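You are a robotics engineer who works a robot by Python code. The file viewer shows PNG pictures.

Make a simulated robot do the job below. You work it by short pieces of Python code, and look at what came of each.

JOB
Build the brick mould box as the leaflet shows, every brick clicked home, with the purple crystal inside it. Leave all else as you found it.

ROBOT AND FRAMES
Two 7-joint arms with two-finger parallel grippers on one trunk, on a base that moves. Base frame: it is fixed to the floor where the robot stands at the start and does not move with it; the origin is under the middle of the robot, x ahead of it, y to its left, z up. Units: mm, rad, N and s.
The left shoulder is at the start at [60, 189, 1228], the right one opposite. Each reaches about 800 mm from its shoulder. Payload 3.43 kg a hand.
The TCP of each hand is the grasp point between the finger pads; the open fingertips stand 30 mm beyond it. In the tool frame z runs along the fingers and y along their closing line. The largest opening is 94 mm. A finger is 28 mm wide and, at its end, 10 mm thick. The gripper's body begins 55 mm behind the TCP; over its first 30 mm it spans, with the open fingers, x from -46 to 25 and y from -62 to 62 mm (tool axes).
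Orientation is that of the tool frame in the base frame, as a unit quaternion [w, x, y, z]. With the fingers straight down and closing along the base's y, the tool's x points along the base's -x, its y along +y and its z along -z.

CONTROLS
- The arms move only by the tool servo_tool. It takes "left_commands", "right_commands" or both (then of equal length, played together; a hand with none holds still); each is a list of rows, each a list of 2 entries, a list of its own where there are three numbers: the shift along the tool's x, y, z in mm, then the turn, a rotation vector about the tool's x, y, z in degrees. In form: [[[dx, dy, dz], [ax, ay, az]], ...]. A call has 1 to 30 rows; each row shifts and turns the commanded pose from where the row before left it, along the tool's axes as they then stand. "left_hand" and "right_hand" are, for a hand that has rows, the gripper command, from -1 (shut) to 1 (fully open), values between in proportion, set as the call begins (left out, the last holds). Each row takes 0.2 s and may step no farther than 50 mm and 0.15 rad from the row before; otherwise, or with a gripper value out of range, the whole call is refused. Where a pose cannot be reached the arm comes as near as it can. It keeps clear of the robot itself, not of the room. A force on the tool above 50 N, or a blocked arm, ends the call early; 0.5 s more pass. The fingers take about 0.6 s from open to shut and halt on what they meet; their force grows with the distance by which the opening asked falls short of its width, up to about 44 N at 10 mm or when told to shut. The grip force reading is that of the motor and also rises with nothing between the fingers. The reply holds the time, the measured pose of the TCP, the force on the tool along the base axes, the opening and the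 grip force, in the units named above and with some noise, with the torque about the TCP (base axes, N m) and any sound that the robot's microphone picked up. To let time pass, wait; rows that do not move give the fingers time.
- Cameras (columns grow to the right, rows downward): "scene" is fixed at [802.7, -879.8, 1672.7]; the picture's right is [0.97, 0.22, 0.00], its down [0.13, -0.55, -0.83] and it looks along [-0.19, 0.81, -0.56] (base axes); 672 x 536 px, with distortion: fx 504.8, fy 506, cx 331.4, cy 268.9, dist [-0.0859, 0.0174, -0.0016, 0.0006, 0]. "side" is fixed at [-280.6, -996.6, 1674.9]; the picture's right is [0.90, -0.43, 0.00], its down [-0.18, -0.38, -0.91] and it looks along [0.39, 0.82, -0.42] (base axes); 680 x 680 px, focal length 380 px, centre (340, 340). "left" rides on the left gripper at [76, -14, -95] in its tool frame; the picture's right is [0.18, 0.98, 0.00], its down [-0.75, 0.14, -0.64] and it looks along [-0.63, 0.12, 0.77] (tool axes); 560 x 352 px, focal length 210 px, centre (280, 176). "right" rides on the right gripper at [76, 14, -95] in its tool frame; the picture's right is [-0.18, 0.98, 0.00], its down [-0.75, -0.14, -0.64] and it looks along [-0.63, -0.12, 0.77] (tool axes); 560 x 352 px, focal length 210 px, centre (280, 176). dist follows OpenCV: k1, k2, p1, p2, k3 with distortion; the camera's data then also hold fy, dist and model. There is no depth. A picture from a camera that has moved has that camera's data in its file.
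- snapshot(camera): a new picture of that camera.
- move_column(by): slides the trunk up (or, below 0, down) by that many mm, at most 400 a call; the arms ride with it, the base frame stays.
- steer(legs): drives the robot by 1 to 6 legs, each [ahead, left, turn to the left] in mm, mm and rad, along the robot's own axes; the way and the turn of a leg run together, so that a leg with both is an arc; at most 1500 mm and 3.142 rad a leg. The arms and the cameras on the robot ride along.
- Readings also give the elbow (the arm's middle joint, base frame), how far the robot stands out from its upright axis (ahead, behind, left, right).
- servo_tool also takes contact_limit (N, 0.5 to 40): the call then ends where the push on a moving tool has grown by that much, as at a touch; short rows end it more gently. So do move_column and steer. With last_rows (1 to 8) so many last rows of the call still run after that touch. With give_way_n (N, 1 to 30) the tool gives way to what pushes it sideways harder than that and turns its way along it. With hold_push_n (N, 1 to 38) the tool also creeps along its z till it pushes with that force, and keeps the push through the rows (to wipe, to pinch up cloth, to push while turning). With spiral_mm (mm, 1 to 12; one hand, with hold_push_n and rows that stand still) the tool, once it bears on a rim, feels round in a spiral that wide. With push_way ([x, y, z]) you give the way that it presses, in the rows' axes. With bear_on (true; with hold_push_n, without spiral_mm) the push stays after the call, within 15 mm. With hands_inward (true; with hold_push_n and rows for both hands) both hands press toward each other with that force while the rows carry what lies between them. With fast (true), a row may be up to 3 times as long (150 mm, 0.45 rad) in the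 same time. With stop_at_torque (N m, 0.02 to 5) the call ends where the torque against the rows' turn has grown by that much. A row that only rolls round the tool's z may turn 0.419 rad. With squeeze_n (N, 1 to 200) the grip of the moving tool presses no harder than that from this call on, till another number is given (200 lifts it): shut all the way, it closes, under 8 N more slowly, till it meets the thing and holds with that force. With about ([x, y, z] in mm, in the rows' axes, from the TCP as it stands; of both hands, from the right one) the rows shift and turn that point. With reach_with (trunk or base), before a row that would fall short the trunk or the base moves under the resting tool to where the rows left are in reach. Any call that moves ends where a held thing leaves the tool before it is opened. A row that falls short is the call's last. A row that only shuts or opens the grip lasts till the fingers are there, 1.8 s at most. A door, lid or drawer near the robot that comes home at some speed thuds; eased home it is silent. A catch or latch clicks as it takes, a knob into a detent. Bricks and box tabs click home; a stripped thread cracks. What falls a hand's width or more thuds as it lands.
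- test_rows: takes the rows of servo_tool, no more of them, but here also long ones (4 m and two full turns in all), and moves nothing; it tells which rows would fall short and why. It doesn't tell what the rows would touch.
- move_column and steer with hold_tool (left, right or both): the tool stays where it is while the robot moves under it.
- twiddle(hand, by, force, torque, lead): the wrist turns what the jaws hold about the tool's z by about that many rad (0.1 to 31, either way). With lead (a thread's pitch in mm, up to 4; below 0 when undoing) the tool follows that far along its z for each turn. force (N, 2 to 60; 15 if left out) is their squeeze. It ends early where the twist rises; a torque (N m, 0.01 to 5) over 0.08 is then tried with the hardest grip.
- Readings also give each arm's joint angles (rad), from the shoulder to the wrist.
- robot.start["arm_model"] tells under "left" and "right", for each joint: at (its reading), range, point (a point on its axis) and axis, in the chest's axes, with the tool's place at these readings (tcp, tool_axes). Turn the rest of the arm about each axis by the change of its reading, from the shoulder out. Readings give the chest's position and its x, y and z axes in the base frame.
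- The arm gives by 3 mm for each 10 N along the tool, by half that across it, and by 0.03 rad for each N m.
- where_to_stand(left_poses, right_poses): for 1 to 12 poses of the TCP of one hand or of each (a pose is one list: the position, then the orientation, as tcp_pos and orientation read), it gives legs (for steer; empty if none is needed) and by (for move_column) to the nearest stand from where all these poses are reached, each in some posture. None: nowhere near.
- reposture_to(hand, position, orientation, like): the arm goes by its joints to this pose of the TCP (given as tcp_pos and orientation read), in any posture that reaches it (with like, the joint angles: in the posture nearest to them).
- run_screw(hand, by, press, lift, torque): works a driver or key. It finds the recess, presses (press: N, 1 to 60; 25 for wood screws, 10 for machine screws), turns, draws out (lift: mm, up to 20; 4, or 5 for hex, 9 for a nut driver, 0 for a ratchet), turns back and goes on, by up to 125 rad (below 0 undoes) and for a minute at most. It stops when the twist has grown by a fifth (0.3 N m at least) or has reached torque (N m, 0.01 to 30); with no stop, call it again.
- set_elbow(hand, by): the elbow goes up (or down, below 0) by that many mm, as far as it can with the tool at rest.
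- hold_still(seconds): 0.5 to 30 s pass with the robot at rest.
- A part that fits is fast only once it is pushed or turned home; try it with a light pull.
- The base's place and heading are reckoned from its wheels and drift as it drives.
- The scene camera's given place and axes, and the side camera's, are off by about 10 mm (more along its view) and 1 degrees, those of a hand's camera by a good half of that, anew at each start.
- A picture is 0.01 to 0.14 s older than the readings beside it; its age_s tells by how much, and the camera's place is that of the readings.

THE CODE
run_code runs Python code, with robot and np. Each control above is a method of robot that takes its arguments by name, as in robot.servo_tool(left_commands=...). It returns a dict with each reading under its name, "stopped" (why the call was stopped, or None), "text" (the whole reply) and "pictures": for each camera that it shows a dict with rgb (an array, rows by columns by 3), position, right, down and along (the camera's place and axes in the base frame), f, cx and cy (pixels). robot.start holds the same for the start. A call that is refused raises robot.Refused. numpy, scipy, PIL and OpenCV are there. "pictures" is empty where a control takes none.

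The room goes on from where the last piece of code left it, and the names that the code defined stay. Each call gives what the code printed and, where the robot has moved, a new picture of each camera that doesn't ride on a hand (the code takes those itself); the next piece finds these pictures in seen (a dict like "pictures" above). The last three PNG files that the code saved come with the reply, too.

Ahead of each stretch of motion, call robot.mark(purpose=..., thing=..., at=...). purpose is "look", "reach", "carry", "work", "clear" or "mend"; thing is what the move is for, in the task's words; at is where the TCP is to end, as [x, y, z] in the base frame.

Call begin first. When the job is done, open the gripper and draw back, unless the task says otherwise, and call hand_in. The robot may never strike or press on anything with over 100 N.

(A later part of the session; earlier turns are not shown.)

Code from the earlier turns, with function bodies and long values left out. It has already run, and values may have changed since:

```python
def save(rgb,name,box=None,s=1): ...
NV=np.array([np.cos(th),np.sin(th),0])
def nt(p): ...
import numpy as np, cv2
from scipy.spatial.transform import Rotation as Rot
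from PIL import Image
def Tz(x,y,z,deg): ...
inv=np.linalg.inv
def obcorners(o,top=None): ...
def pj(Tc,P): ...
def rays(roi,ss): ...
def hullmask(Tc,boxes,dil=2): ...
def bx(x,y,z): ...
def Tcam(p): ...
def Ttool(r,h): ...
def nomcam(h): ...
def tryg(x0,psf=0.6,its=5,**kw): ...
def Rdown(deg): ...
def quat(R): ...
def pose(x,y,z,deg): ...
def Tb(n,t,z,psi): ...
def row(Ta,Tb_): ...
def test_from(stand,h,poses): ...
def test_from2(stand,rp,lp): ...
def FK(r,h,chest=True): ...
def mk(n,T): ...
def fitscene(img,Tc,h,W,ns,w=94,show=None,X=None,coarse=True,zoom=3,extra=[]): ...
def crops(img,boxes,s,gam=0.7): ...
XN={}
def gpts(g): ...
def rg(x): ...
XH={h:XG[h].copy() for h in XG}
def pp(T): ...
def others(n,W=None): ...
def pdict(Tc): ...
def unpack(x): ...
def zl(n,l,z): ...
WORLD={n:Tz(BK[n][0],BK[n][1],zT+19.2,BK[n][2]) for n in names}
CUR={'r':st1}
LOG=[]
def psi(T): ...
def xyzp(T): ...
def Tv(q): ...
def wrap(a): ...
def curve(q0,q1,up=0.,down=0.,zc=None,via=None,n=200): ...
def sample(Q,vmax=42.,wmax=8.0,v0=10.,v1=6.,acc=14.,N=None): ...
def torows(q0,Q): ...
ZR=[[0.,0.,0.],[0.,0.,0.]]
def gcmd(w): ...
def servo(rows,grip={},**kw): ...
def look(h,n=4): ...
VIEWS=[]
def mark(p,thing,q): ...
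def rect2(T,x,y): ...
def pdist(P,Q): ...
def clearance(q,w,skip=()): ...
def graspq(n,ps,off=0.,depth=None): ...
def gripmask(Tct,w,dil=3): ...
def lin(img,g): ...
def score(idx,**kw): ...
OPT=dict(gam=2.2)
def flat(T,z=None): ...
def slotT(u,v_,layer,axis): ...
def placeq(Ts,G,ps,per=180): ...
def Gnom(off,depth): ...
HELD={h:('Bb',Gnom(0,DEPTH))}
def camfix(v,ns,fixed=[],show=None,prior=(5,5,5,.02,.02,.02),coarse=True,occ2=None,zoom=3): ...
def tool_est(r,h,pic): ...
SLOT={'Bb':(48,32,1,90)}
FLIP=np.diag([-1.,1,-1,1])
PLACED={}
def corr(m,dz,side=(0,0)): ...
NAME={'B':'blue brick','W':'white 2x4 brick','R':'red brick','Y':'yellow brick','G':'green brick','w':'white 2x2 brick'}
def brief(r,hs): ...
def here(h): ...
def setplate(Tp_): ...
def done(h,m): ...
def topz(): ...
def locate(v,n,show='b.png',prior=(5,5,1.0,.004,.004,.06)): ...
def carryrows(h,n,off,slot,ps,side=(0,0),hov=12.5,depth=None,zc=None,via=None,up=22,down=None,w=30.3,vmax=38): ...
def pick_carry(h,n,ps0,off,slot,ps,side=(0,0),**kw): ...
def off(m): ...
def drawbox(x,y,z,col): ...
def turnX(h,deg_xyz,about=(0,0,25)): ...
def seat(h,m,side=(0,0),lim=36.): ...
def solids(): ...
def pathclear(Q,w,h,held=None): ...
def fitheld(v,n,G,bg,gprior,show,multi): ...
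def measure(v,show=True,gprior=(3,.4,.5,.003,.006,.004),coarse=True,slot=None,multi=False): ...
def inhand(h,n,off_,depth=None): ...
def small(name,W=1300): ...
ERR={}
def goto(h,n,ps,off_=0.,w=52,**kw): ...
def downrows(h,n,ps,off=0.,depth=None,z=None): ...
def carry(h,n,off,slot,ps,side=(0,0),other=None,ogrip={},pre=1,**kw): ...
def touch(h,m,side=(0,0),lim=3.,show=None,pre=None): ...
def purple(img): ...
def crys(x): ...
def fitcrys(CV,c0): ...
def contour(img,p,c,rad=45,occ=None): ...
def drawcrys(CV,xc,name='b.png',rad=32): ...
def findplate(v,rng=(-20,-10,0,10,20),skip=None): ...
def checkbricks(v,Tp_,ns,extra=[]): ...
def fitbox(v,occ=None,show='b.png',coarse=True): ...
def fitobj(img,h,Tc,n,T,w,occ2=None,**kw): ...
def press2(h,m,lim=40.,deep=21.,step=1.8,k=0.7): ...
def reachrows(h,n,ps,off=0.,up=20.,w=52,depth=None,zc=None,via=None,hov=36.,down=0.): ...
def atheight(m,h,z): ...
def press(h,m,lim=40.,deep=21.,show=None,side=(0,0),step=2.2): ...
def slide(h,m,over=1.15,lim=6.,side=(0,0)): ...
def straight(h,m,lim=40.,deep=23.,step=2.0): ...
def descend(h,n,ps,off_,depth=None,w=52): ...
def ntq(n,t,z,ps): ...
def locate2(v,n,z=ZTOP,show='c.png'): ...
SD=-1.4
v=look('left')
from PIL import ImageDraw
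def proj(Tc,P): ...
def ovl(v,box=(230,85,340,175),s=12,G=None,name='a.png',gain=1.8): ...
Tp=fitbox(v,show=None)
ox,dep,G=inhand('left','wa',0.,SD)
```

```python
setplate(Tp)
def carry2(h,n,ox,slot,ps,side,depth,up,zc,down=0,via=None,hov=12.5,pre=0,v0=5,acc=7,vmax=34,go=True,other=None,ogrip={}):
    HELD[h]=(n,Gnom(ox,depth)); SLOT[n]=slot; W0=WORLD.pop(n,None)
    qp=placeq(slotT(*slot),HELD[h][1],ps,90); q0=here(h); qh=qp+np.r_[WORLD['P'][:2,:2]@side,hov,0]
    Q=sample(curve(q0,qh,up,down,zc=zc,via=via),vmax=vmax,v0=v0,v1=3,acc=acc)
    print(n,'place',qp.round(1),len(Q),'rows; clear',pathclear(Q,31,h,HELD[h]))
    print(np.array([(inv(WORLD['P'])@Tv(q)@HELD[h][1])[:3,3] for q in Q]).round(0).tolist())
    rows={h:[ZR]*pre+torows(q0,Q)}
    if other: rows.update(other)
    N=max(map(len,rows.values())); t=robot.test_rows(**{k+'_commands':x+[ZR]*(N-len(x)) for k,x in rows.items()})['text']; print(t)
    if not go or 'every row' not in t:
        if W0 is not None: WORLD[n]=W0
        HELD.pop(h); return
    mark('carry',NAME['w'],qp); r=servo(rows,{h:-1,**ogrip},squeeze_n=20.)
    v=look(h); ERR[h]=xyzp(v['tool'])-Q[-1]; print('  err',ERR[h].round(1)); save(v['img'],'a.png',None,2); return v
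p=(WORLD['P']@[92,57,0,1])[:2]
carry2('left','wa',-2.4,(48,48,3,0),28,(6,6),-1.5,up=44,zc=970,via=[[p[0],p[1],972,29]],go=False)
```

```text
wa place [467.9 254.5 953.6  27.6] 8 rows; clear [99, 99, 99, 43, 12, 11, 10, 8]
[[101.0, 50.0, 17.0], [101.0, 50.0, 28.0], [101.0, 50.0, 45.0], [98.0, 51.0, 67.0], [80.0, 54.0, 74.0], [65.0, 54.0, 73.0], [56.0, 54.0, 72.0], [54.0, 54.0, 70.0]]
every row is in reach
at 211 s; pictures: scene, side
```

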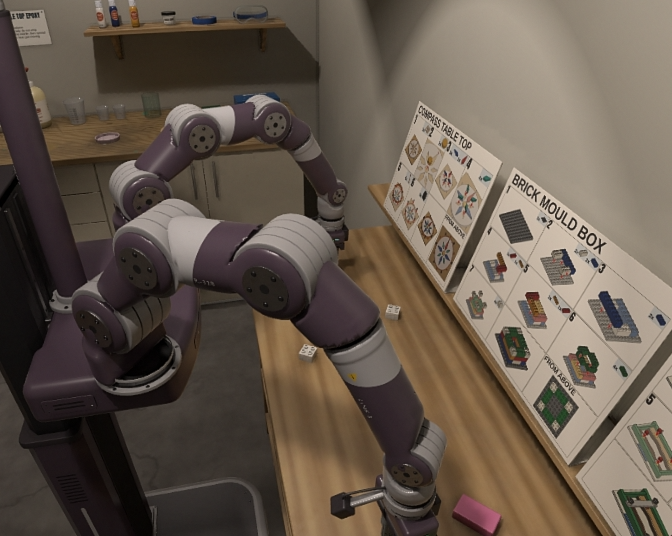

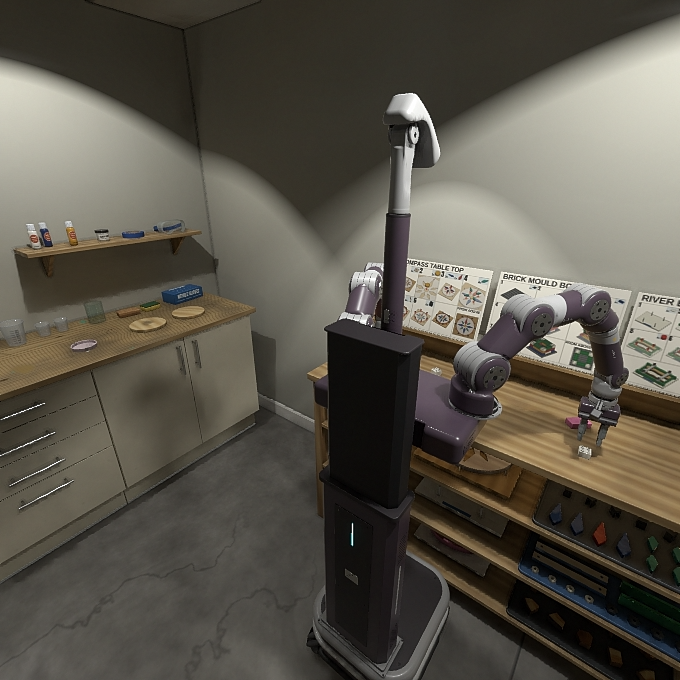

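```python
v=carry2('left','wa',-2.4,(48,48,3,0),28,(6,6),-1.5,up=46,zc=970,via=[[p[0],p[1],972,29]],v0=3,acc=5,vmax=18)
m=measure(v,gprior=(3,.4,.05,.003,.006,.004),multi=True); small('b.png')
```

```text
wa place [467.9 254.5 953.6  27.6] 10 rows; clear [99, 99, 99, 99, 99, 45, 11, 11, 9, 8]
[[101.0, 50.0, 16.0], [101.0, 50.0, 22.0], [101.0, 50.0, 34.0], [101.0, 50.0, 49.0], [100.0, 50.0, 64.0], [89.0, 53.0, 73.0], [74.0, 54.0, 74.0], [63.0, 54.0, 73.0], [56.0, 54.0, 71.0], [54.0, 54.0, 70.0]]
every row is in reach
t=213.8 stopped=
  left [470.4 261.3 965.7  27.5] F=[0.4, -0.8, -0.3] tq=[-0.04, 0.0, -0.06] w=31.0 g=17.0
  err [ 0.4 -1.7 -0.4 -0. ]
    try 0 [-2.42 -0.22 31.49 | yaw -0.02 tilt -0.62 0.01] 0.49 0.26
    try -2.5 [0.01 -0.35 31.49 | yaw 0.08 tilt -0.14 -0.00] 0.31 0.21
    try 2.5 [-4.73 0.05 31.48 | yaw 0.01 tilt 0.32 0.01] 0.35 0.30
 plate [449.24 190.81 864.47 | yaw 27.55 tilt 0.11 0.04] e0.68 | grip [-2.42 -0.22 31.49 | yaw -0.02 tilt -0.62 0.01] e0.49 
 OFFSET u,v,z [ 5.38  4.03 12.15] yaw 0.03 tilt 0.09 -0.05
at 214 s; pictures: scene, side, a.png, b.png
```

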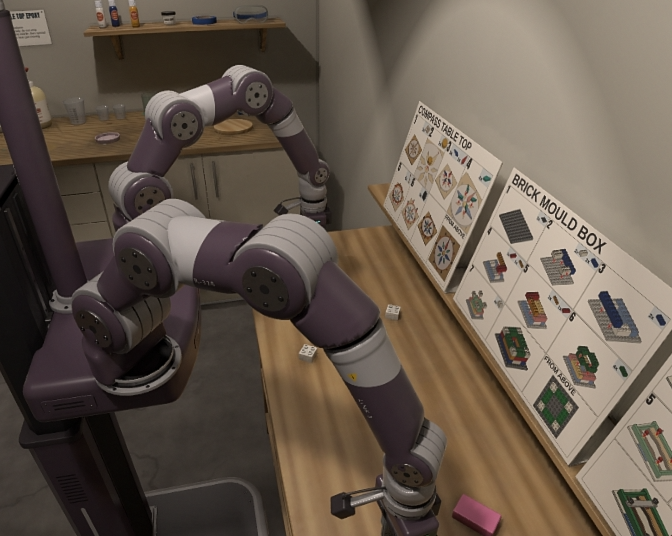

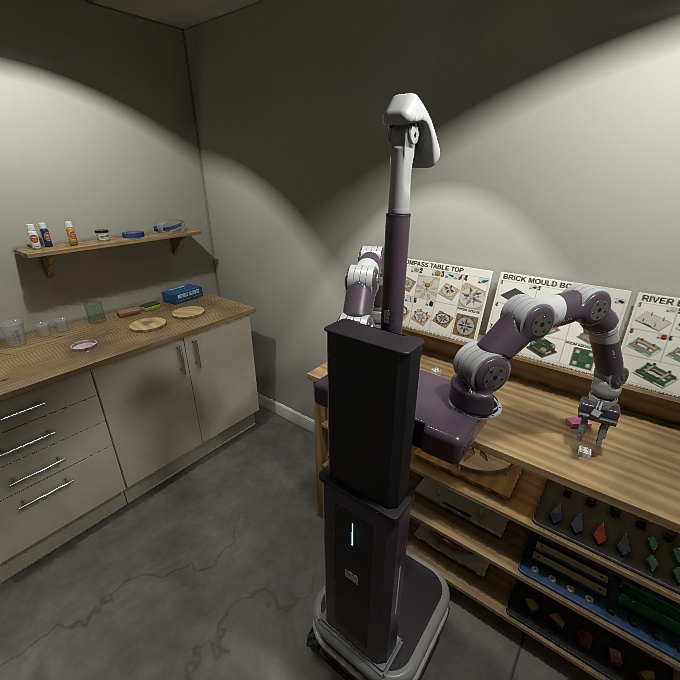

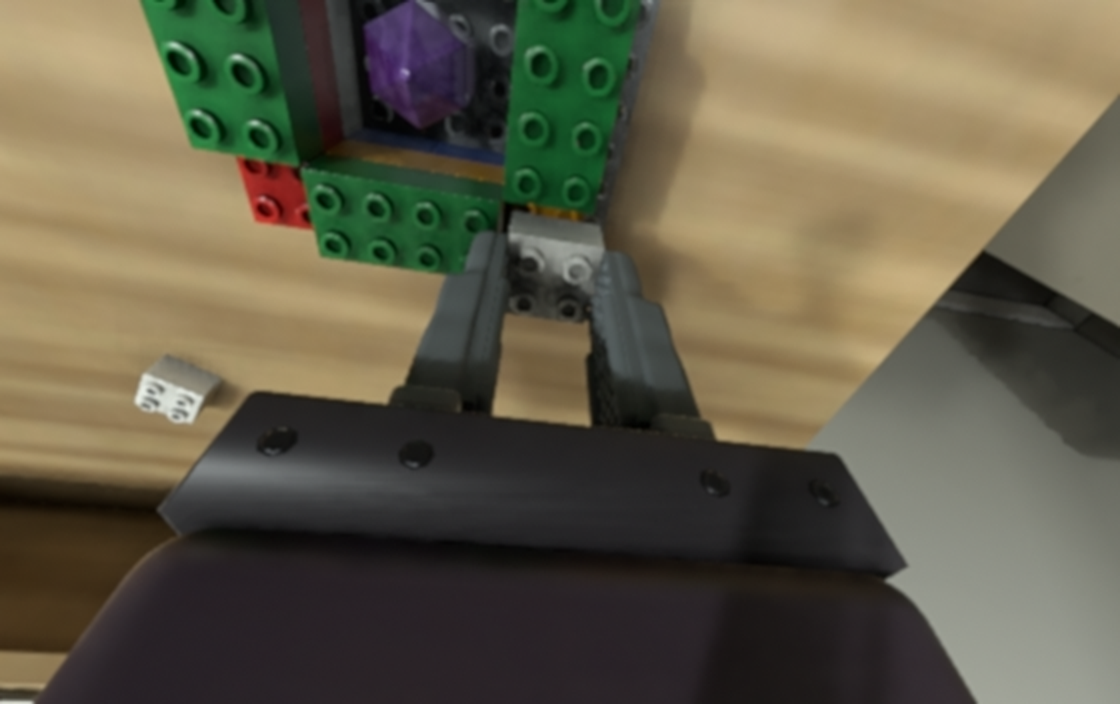

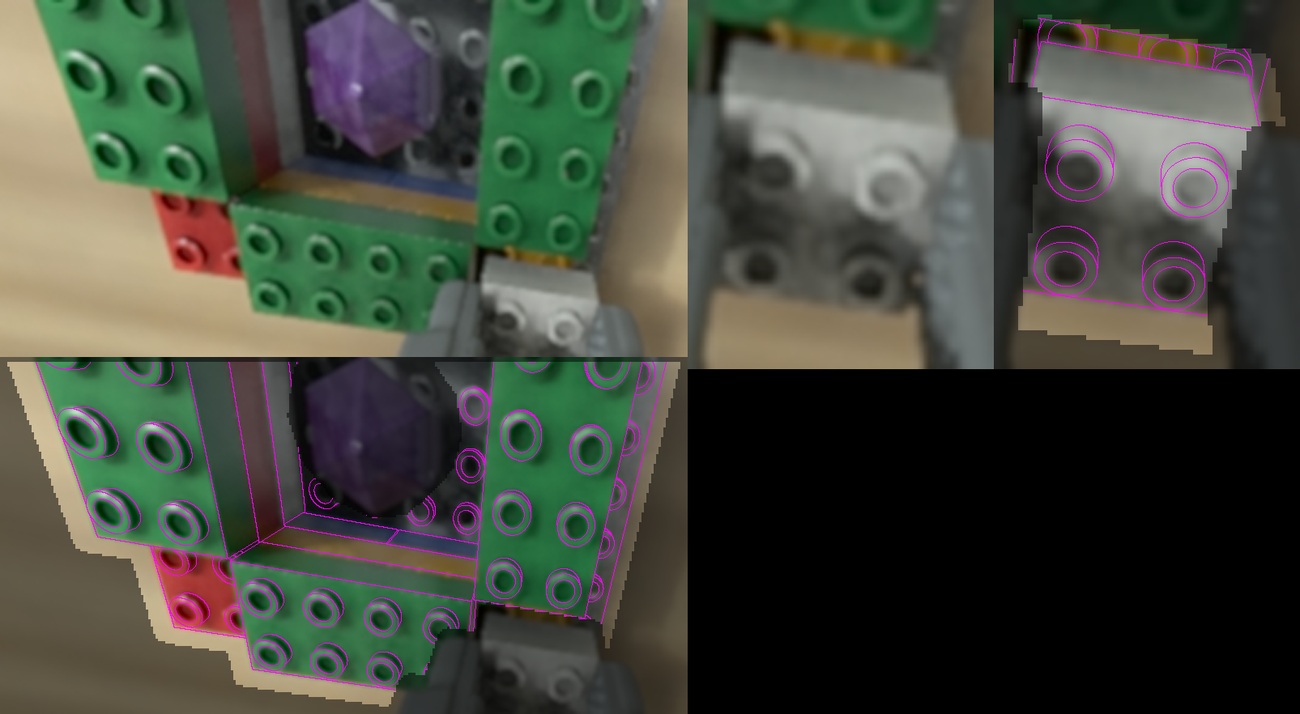

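```python
_measure0=measure
def measure(v,show=True,gprior=None,**kw):
    if gprior is None: gprior=(3,.4,.05,.003,.006,.004) if HELD[v['h']][0][0]=='w' else (3,.4,.5,.003,.006,.004)
    return _measure0(v,show=show,gprior=gprior,**kw)
print(ERR)
ERR['left']=ERR['left']*0.6
v,m=touch('left',m,(-0.4,-0.4),lim=4.,pre=[(2.,1.5,9.5)],show=True)
```

```text
{'right': array([1.249, 0.451, 0.674, 0.067]), 'left': array([ 0.351, -1.678, -0.432, -0.007])}
t=215.3 stopped=stopped in row 5 (left hand): the force on the tool changed by as much as w
  left [467.7 254.8 959.2  27.5] F=[-0.7, 0.3, -0.1] tq=[-0.02, 0.01, 0.0] w=31.0 g=17.0
 plate [449.04 191.13 864.65 | yaw 27.62 tilt 0.08 0.02] e0.69 | grip [-2.41 -0.10 31.49 | yaw 0.20 tilt -0.45 -0.04] e0.64 
 OFFSET u,v,z [-0.26 -0.23  5.31] yaw -0.21 tilt 0.28 0.03
at 215 s; pictures: scene, side, b.png
```

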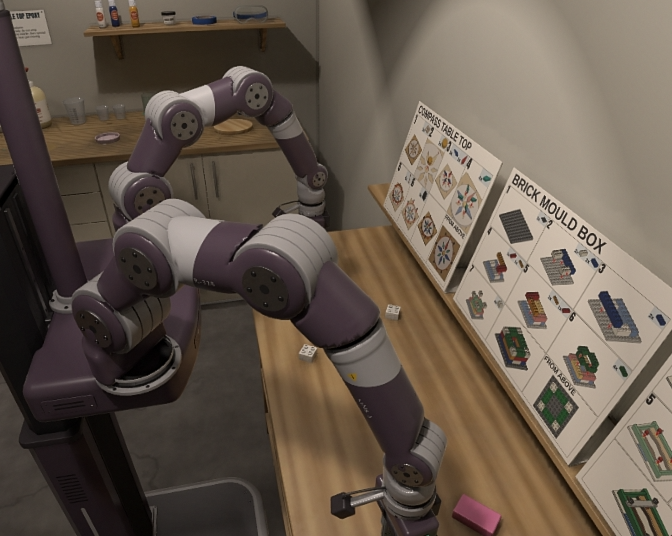

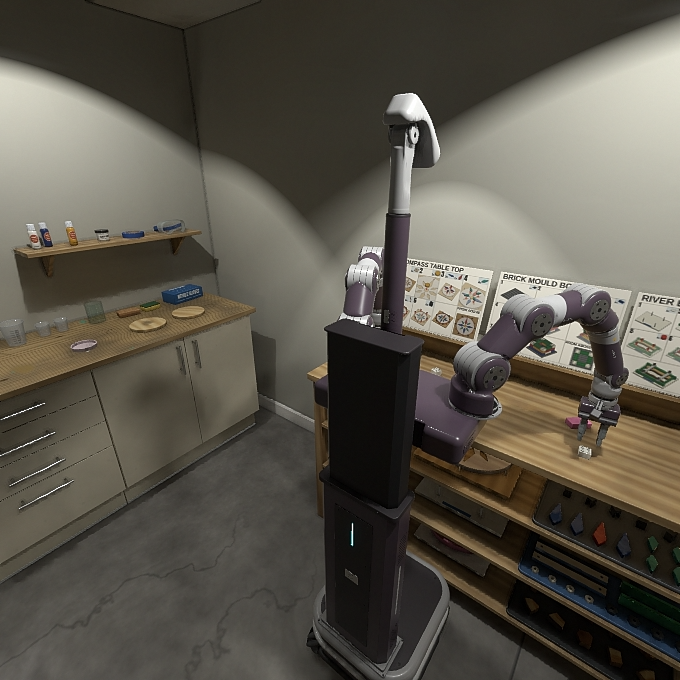

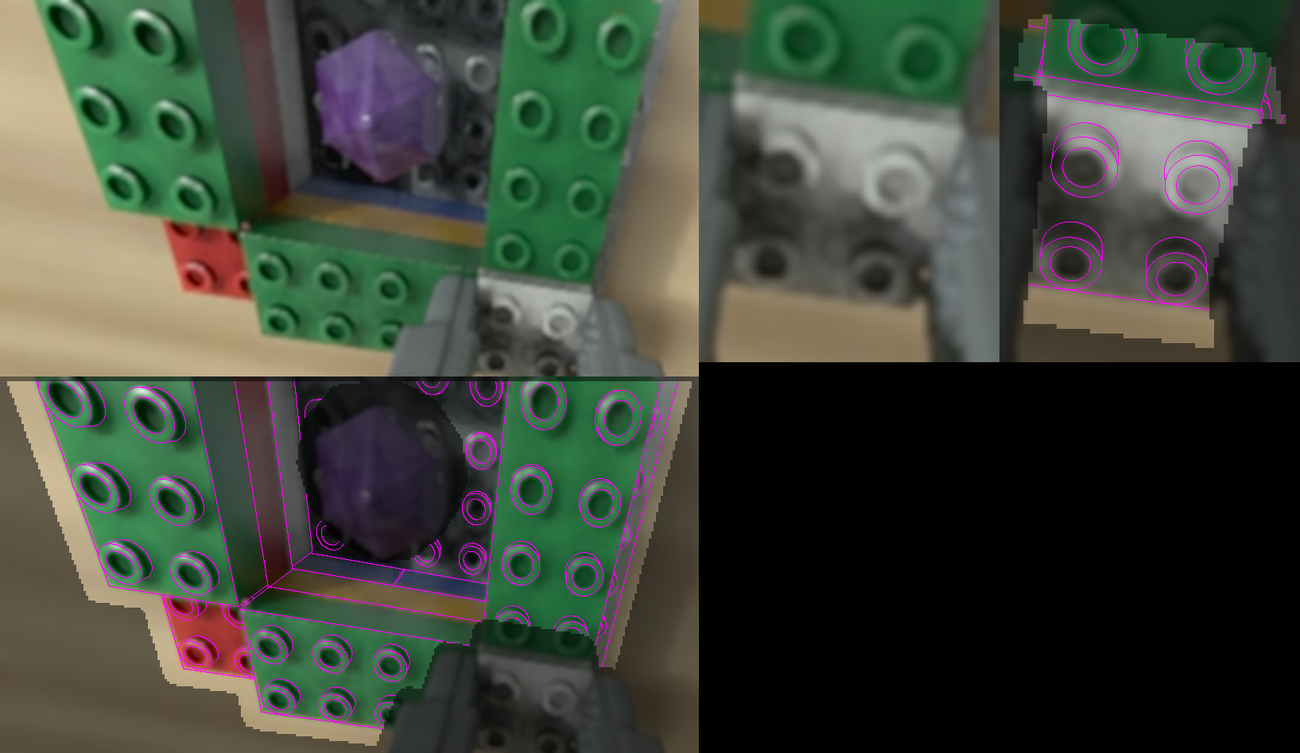

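```python
print(LOG[-1][2]['text'][-700:])
r=servo({'left':[[[0.,0.,1.2],[0.,0.,0.]]]*5},contact_limit=5.)
v=look('left'); m=measure(v,show=True); small('b.png'); print('tcp in plate',(inv(m['P'])@v['tool'])[:3,3].round(2)); print(r['text'][-500:])
```

```text
st_force: [-0.6, -0.1, -0.3]
right_ft_torque: [-0.01, 0.04, 0.02]
right_width: 38.2
right_grip_force: 0.0
right_joint angles: [0.656, 0.709, 0.531, 1.388, -0.002, 0.513, -0.771]
right_elbow: [634.8, -437.5, 1366.9]
left joints allow a turn about the tool's z of: [2.618, -3.316]
trunk travel left (down, up): [-800.0, 190.0]
robot x, y, heading: [235.4, -247.0, 0.471]
stands out: [494.0, 247.0, 390.0, 504.0]
chest position: [236.7, -249.0, 1227.0]
chest axes: [[0.8891, 0.4577, -0.0019], [-0.4577, 0.8891, 0.0003], [0.0018, 0.0006, 1.0]]
stopped in row 5 (left hand): the force on the tool changed by as much as was asked; the commanded pose now lies on the row's line, as far along as the tool got
t=216.6 stopped=stopped in row 4 (left hand): the force on the tool changed by as much as w
  left [467.9 254.7 959.1  27.5] F=[0.6, -0.3, -0.9] tq=[-0.02, 0.02, 0.01] w=31.0 g=17.3
 plate [449.06 191.21 864.57 | yaw 27.61 tilt 0.03 0.00] e0.69 | grip [-2.41 -0.10 31.49 | yaw 0.22 tilt -0.47 -0.05] e0.63 
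 OFFSET u,v,z [-0.12 -0.36  5.3 ] yaw -0.22 tilt 0.25 0.06
tcp in plate [45.93 47.72 94.42]
436.6, 1369.1]
left joints allow a turn about the tool's z of: [2.618, -3.316]
trunk travel left (down, up): [-800.0, 190.0]
robot x, y, heading: [235.4, -247.0, 0.471]
stands out: [494.0, 247.0, 390.0, 504.0]
chest position: [236.6, -249.0, 1227.0]
chest axes: [[0.8891, 0.4576, -0.0019], [-0.4576, 0.8891, 0.0003], [0.0018, 0.0006, 1.0]]
stopped in row 4 (left hand): the force on the tool changed by as much as was asked; the commanded pose now lies on the row's line, as far along as the tool got
at 217 s; pictures: scene, side, b.png
```

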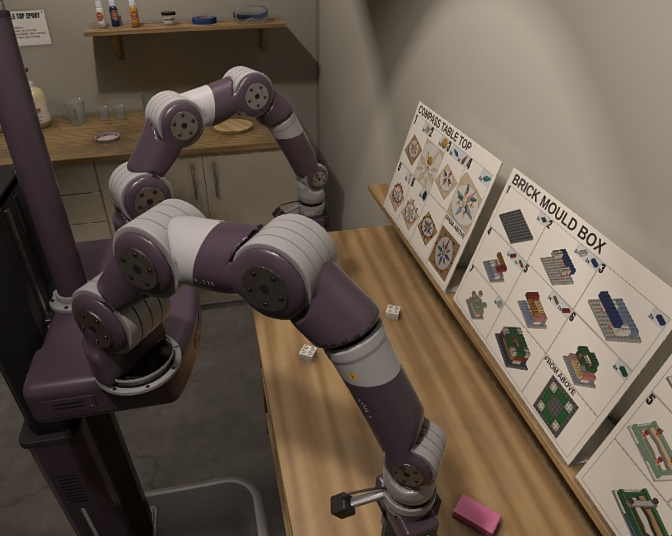

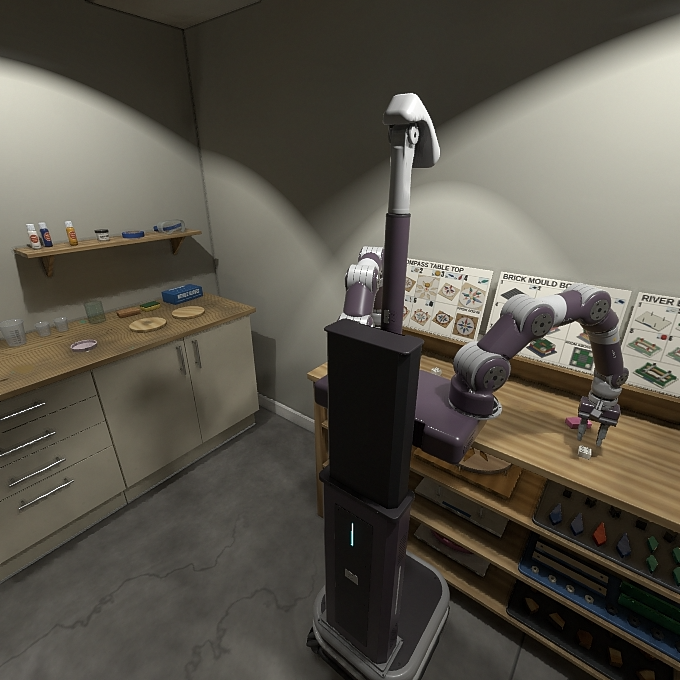

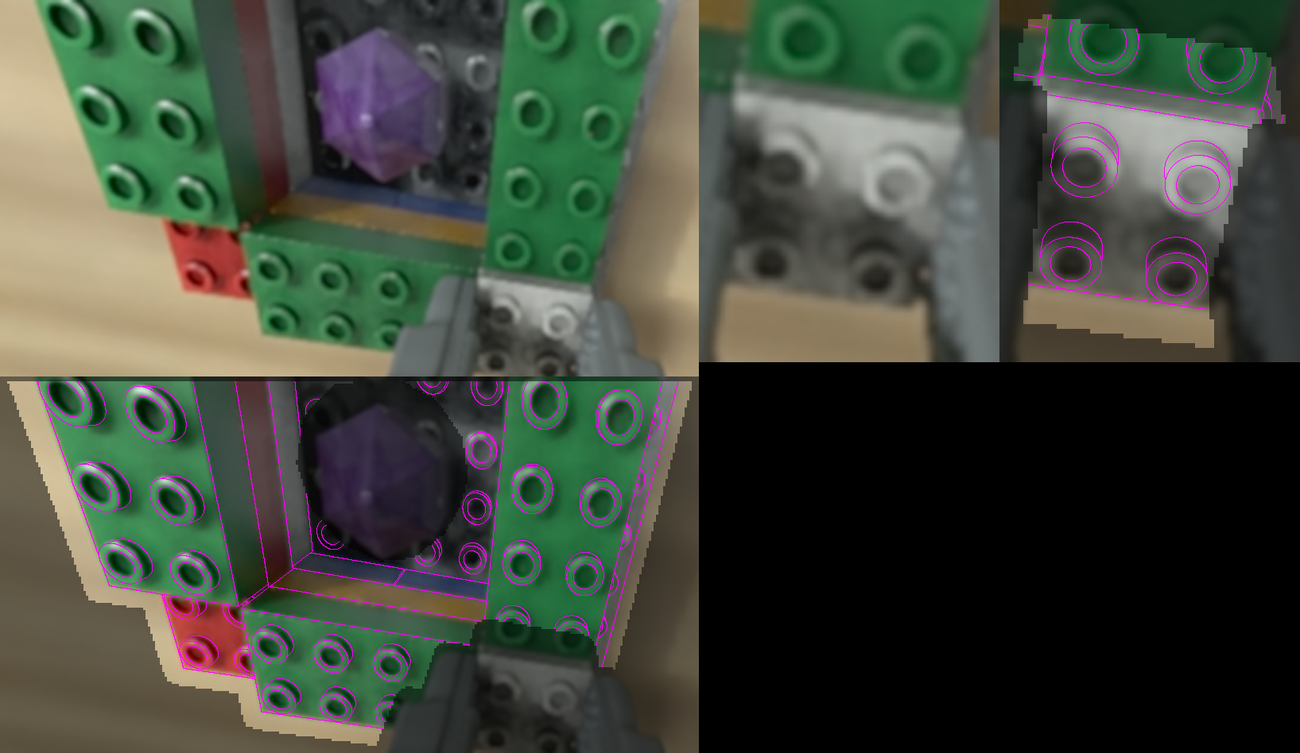

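```python
FL=32.4   # felt finger length
def letgo(h,m,rise=8.5,w=37):
    n=HELD[h][0]; setplate(m['P']); u,v_,L,ax=SLOT[n]; T=m['tool']; q0=xyzp(T)
    tgt=(m['P']@[u,v_,0,1])[:2]; q1=q0+[0,0,rise,0]; q1[:2]=tgt
    Q=[q0+[0,0,rise*.45,0],q0+(q1-q0)*[.5,.5,.85,0],q1]
    mark('reach',NAME['w'],q1); r=servo({h:[ZR]+torows(q0,Q)},{h:gcmd(w)},squeeze_n=200.)
    return look(h)
def seated(v,n,z0=3.5,show=True,prior=(1.,1.,1.,.02,.02,.02)):
    u,v_,L,ax=SLOT[n]; Ts=Tz(u,v_,19.2*L,ax)
    occ=hullmask(v['Tc'],[obcorners(mk(n,WORLD['P']@Ts@Tz(0,0,z0,0)))],3)
    Tp=fitbox(v,occ,show=None); bg=[mk('P',Tp)]+[mk(k,Tp@PLACED[k]) for k in PLACED if k!=n]
    f=fitobj(v['img'],v['h'],v['Tc'],n,Tp@Ts@Tz(0,0,z0,0),v['w'],fixed=bg,prior=prior,coarse=False,show='b.png' if show else None,zoom=8,dil=2,ss=3)
    print(' ',n,'in slot',pp(inv(Tp@Ts)@f['T']),'e%.2f'%f['elog']); return Tp,inv(Tp@Ts)@f['T']
v=letgo('left',m); save(v['img'],'a.png',None,2)
Tp,E=seated(v,'wa')
```

```text
t=218.1 stopped=
  left [470.3 257.2 966.8  27.5] F=[0.3, 0.6, 0.1] tq=[0.0, 0.04, 0.0] w=36.7 g=0.1
 plate [449.67 190.70 863.95 | yaw 27.47 tilt 0.09 0.04] e0.68  tcp in plate [ 48.69  49.04 102.5 ] psi 0.12
  wa in slot [-1.65 -0.53 6.67 | yaw -0.51 tilt 1.30 -1.01] e0.58
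at 218 s; pictures: scene, side, a.png, b.png
```

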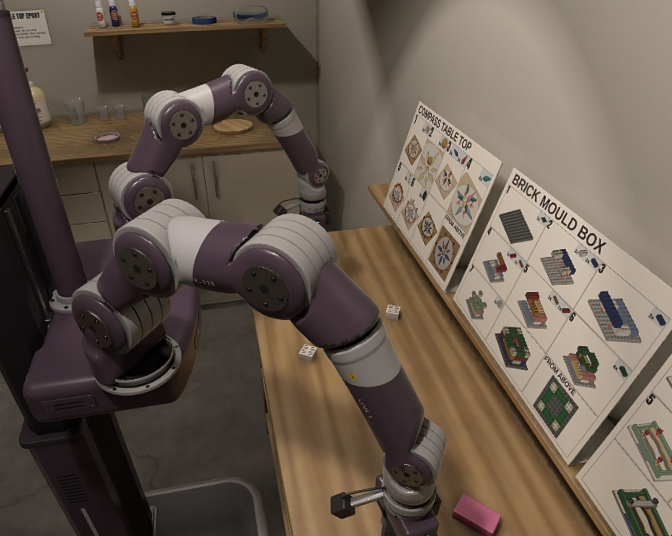

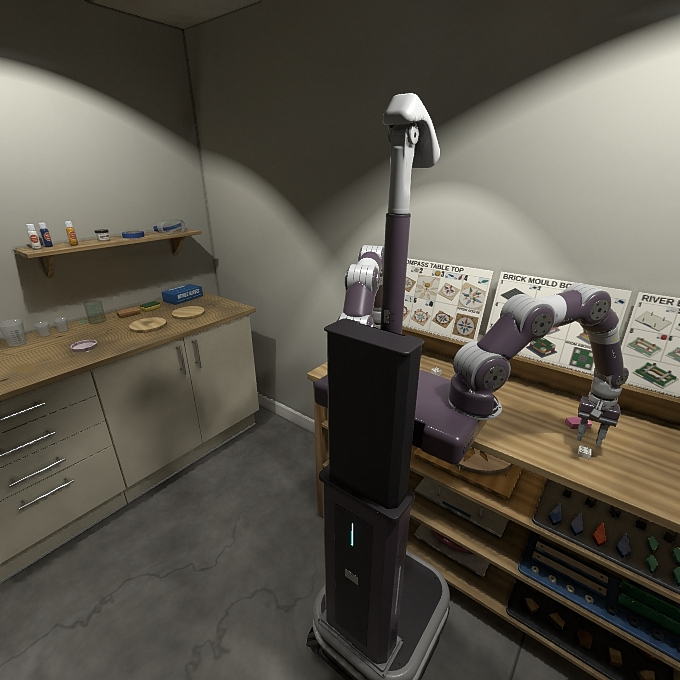

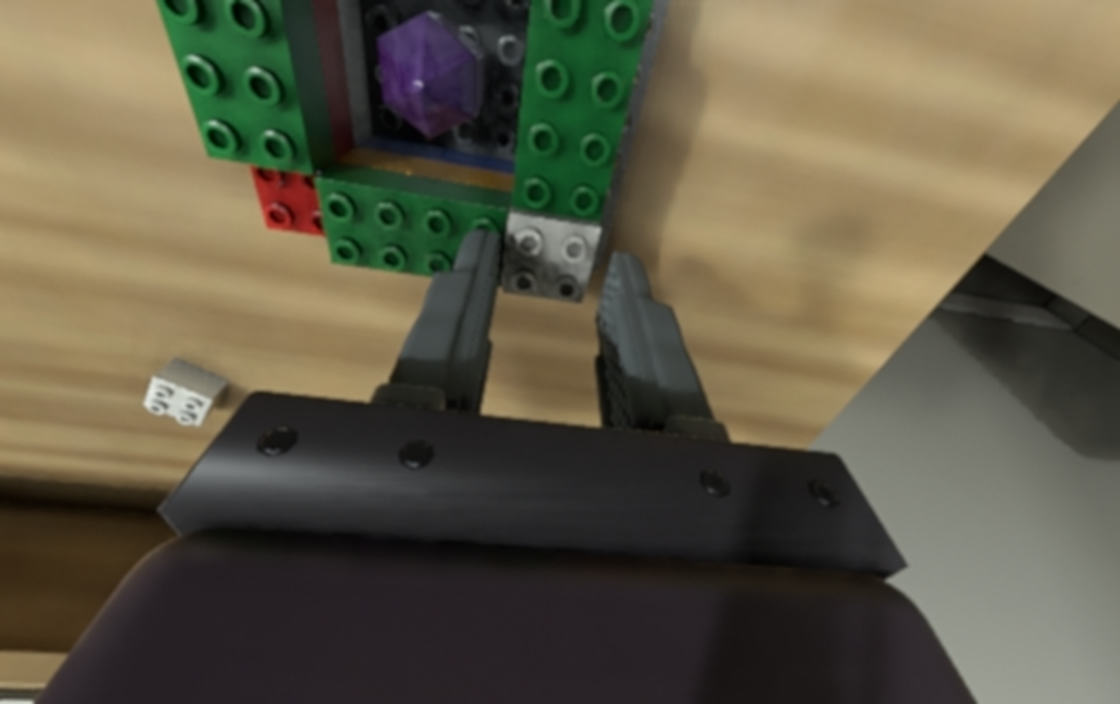

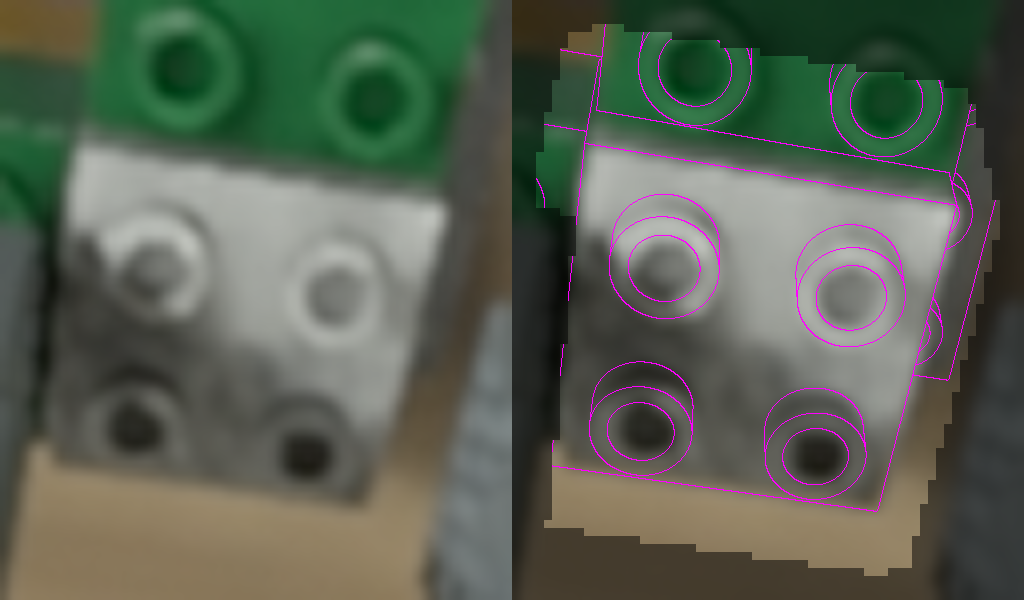

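```python
def presstop(h,n,Tp,v,lim=36.,comp=2.0,w=8.,N=13,step=2.0):
    setplate(Tp); u,v_,L,ax=SLOT[n]; q0=xyzp(v['tool']); tgt=(Tp@[u,v_,0,1])[:2]
    r=CUR['r']; ch=np.array(r['chest position'][:2]); ax_=np.array(r['chest axes']); sh=ch+60*ax_[0,:2]+(189 if h=='left' else -189)*ax_[1,:2]
    d=(sh-tgt)/np.linalg.norm(sh-tgt); Q=[]
    for k in range(1,N+1):
        q=q0.copy(); q[:2]+=(tgt-q0[:2])*min(1,k/2)*.7+d*comp*max(0,k-4)/(N-4); q[2]-=step*k; Q.append(q)
    mark('work',NAME['w'],np.r_[tgt,864.5+62+FL])
    r=servo({h:[ZR]+torows(q0,Q)},{h:gcmd(w)},contact_limit=lim); ok='click' in r['text']; print('CLICK' if ok else 'no click')
    v=look(h); save(v['img'],'a.png',None,2); return v,ok
v,ok=presstop('left','wa',Tp,v)
occ=hullmask(v['Tc'],[obcorners(mk('wa',WORLD['P']@Tz(48,48,57.6,0)))],3); Tp=fitbox(v,occ,show=None)
```

```text
t=221.7 stopped=stopped in row 14 (left hand): the force on the tool changed by as much as 
  left [471.9 258.8 957.8  27.7] F=[1.3, 0.8, 3.9] tq=[-0.02, -0.01, 0.0] w=7.5 g=0.1
  > heard: click
CLICK
 plate [449.77 191.03 864.20 | yaw 27.55 tilt 0.11 0.01] e0.69  tcp in plate [50.34 49.5  94.23] psi 0.17
at 222 s; pictures: scene, side, a.png
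```

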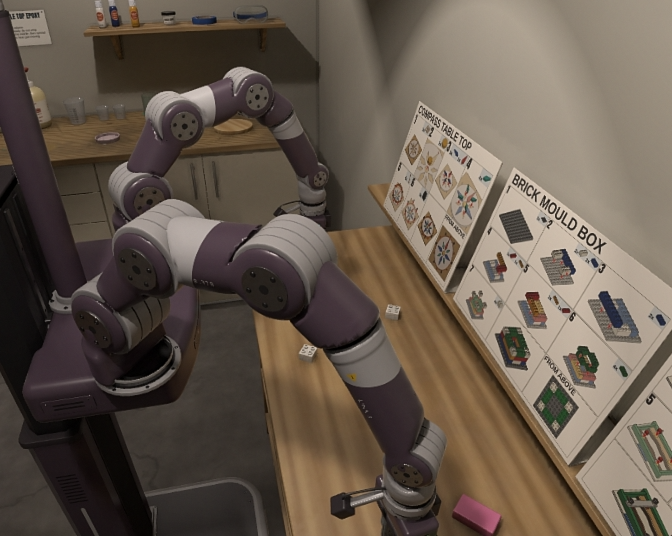

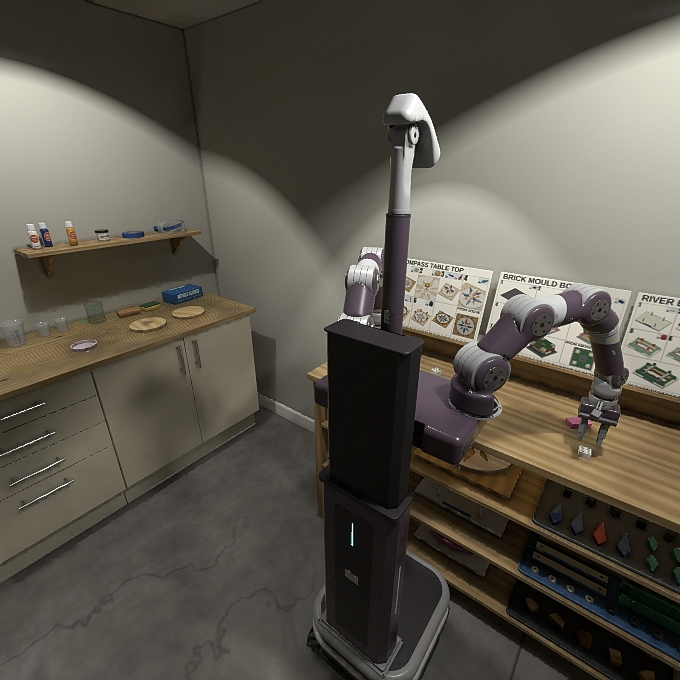

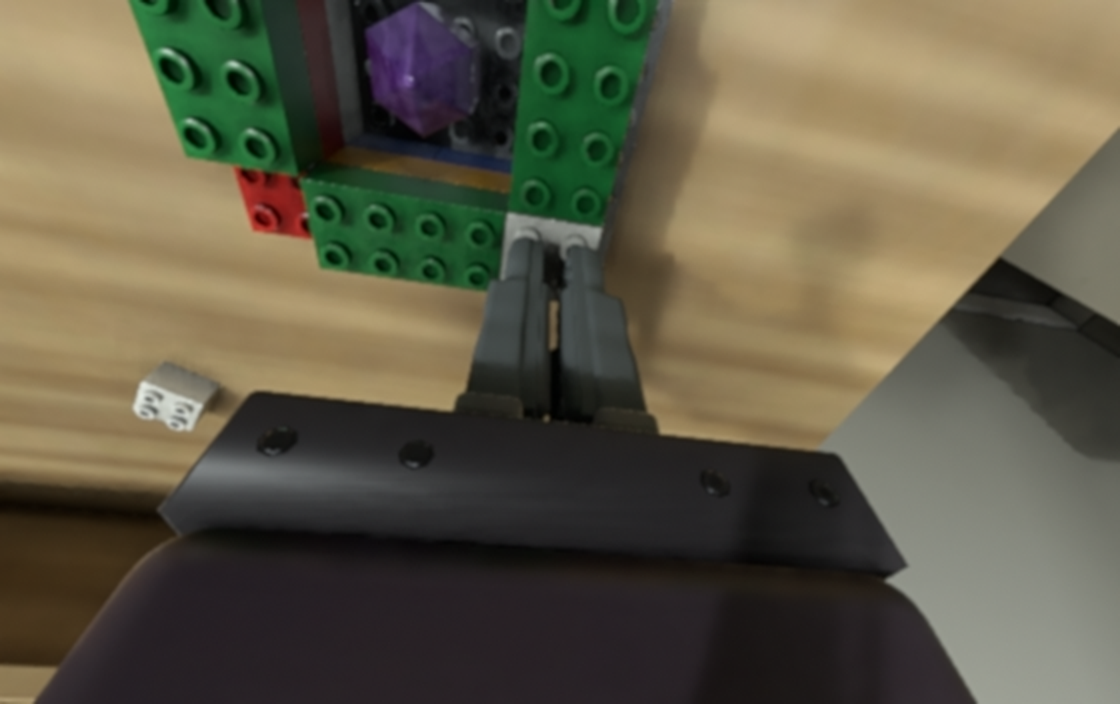

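```python
def done2(h,Tp):
    n=HELD.pop(h)[0]; u,v_,L,ax=SLOT[n]; PLACED[n]=Tz(u,v_,19.2*L,ax); setplate(Tp)
done2('left',Tp)
f=locate2(v,'wb',show='b.png'); print(nt(WORLD['wb'][:3,3]))
def ray(v,px,py): d=v['Tc'][:3,:3]@[(px-280)/210,(py-176)/210,1]; return v['Tc'][:3,3],d
def hit(v,px,py,z): o,d=ray(v,px,py); return o+d*(z-o[2])/d[2]
print('ledge low edge',nt(hit(v,10,333,990)),' bench back',nt(hit(v,10,250,858)))
vr=look('right'); save(vr['img'],'a.png',None,2)
p_=robot.snapshot(camera='scene')['pictures']['scene']; save(p_['rgb'],'c.png',(300,400,560,536),4)
SD=-0.8
q,q0,Q=reachrows('left','wb',-3,-4.,up=24,w=44,depth=SD,zc=985,hov=30,down=10); print(pathclear(Q,8,'left')); print(np.round([nt(a) for a in Q]))
print(robot.test_rows(left_commands=torows(q0,list(Q)+[q]))['text'])
```

```text
wb -> [708.79 141.59 877.31 | yaw -3.24 tilt -0.01 -0.07] e0.83  log [708.89 141.68 877.30 | yaw -3.41 tilt -0.11 -0.07] e0.70
[ 694.437 -200.477  877.3  ]
ledge low edge [ 772.376 -225.787  990.   ]  bench back [ 862.786 -389.664  858.   ]
wb grasp [704.8 141.8 908.1  -3.2] clear [] 11 rows
[11, 19, 27, 84, 99, 99, 99, 55, 44, 30, 26]
[[ 538.   12.  968.   28.]
 [ 541.    7.  983.   27.]
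 [ 560.  -19.  983.   23.]
 [ 583.  -50.  983.   19.]
 [ 607.  -82.  981.   14.]
 [ 630. -114.  978.    9.]
 [ 653. -146.  974.    4.]
 [ 675. -176.  966.    0.]
 [ 689. -195.  956.   -3.]
 [ 691. -198.  942.   -3.]
 [ 691. -198.  938.   -3.]]
every row is in reach
at 222 s; pictures: scene, side, b.png, a.png, c.png
```

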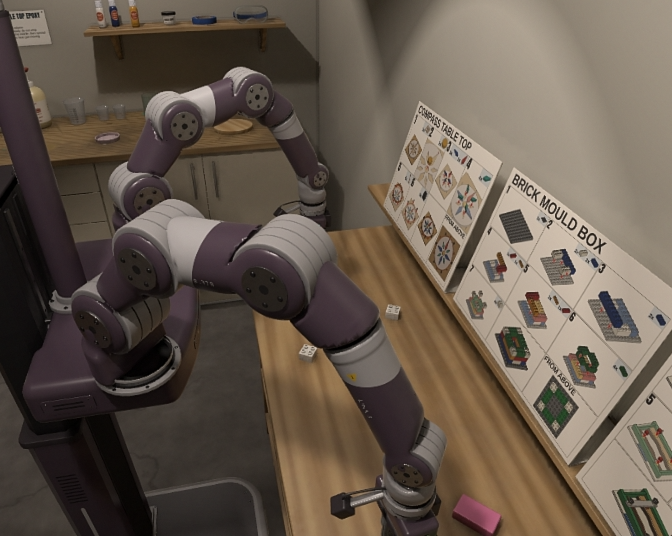

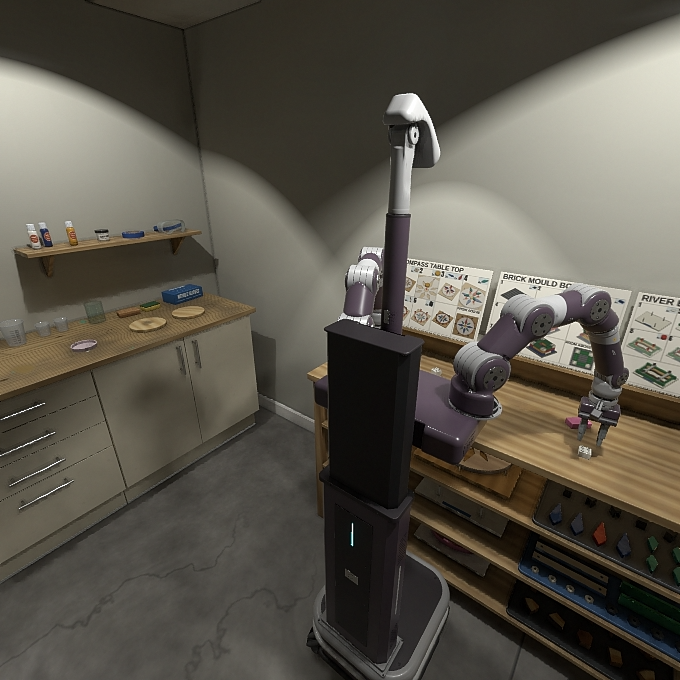

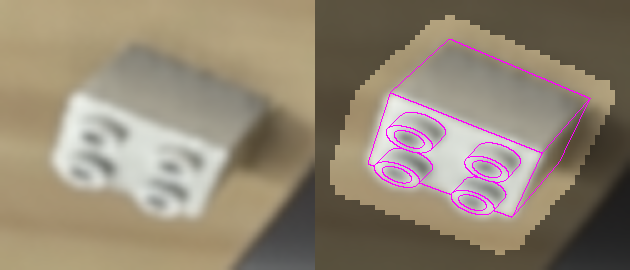

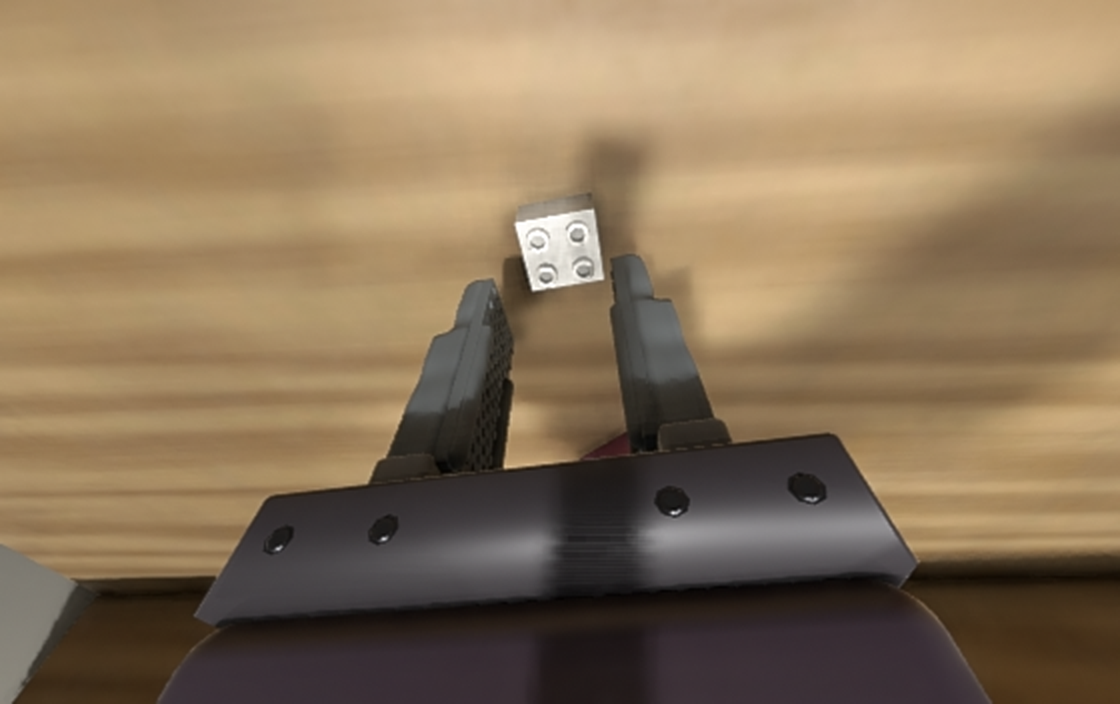

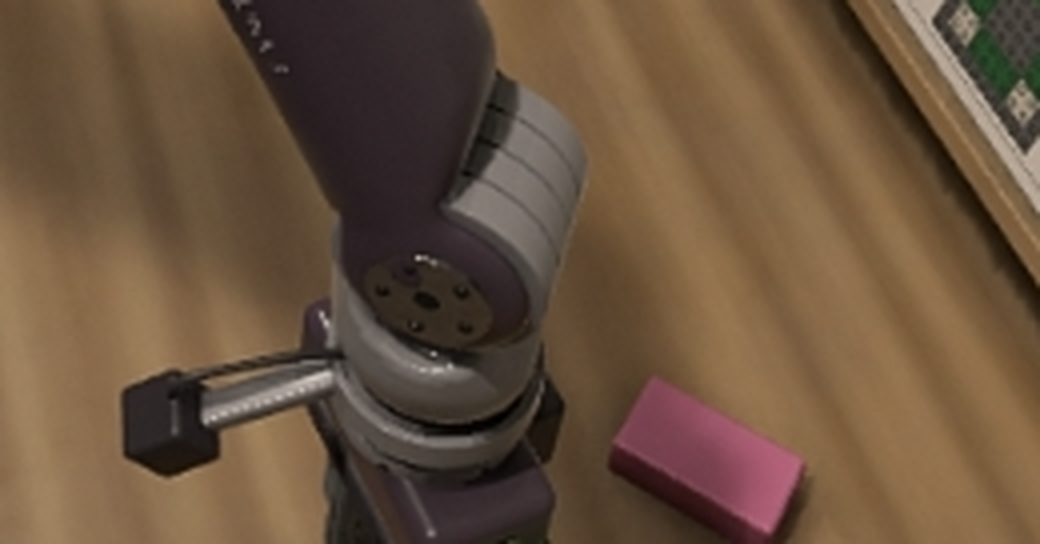

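```python
q=graspq('wb',-3,-4.,SD); q0=here('left'); qh=q+np.r_[-6*np.array(NV[:2]),32,0]
Q=sample(curve(q0,qh,24,8,zc=985),v1=4,acc=12,vmax=38)
mark('reach',NAME['w'],q); r=servo({'left':torows(q0,Q)}); ERR['left']=here('left')-Q[-1]; print(ERR['left'].round(1), nt(here('left')))
v=look('left'); save(v['img'],'a.png',None,2); f=locate2(v,'wb',show='b.png')
p_=robot.snapshot(camera='scene')['pictures']['scene']; save(p_['rgb'],'c.png',(330,180,510,340),5)
```

```text
t=224.1 stopped=
  left [699.7 137.4 938.1  -3.2] F=[0.2, 0.7, -0.1] tq=[-0.02, 0.03, -0.02] w=7.5 g=0.2
[-0.4 -1.7 -2.   0.1] [ 683.917 -199.749  938.122   -3.183]
wb -> [708.94 142.05 877.30 | yaw 2.59 tilt 0.00 -0.00] e0.32  log [709.14 141.91 877.30 | yaw 1.39 tilt 0.01 0.00] e0.44
at 224 s; pictures: scene, side, a.png, b.png, c.png
```

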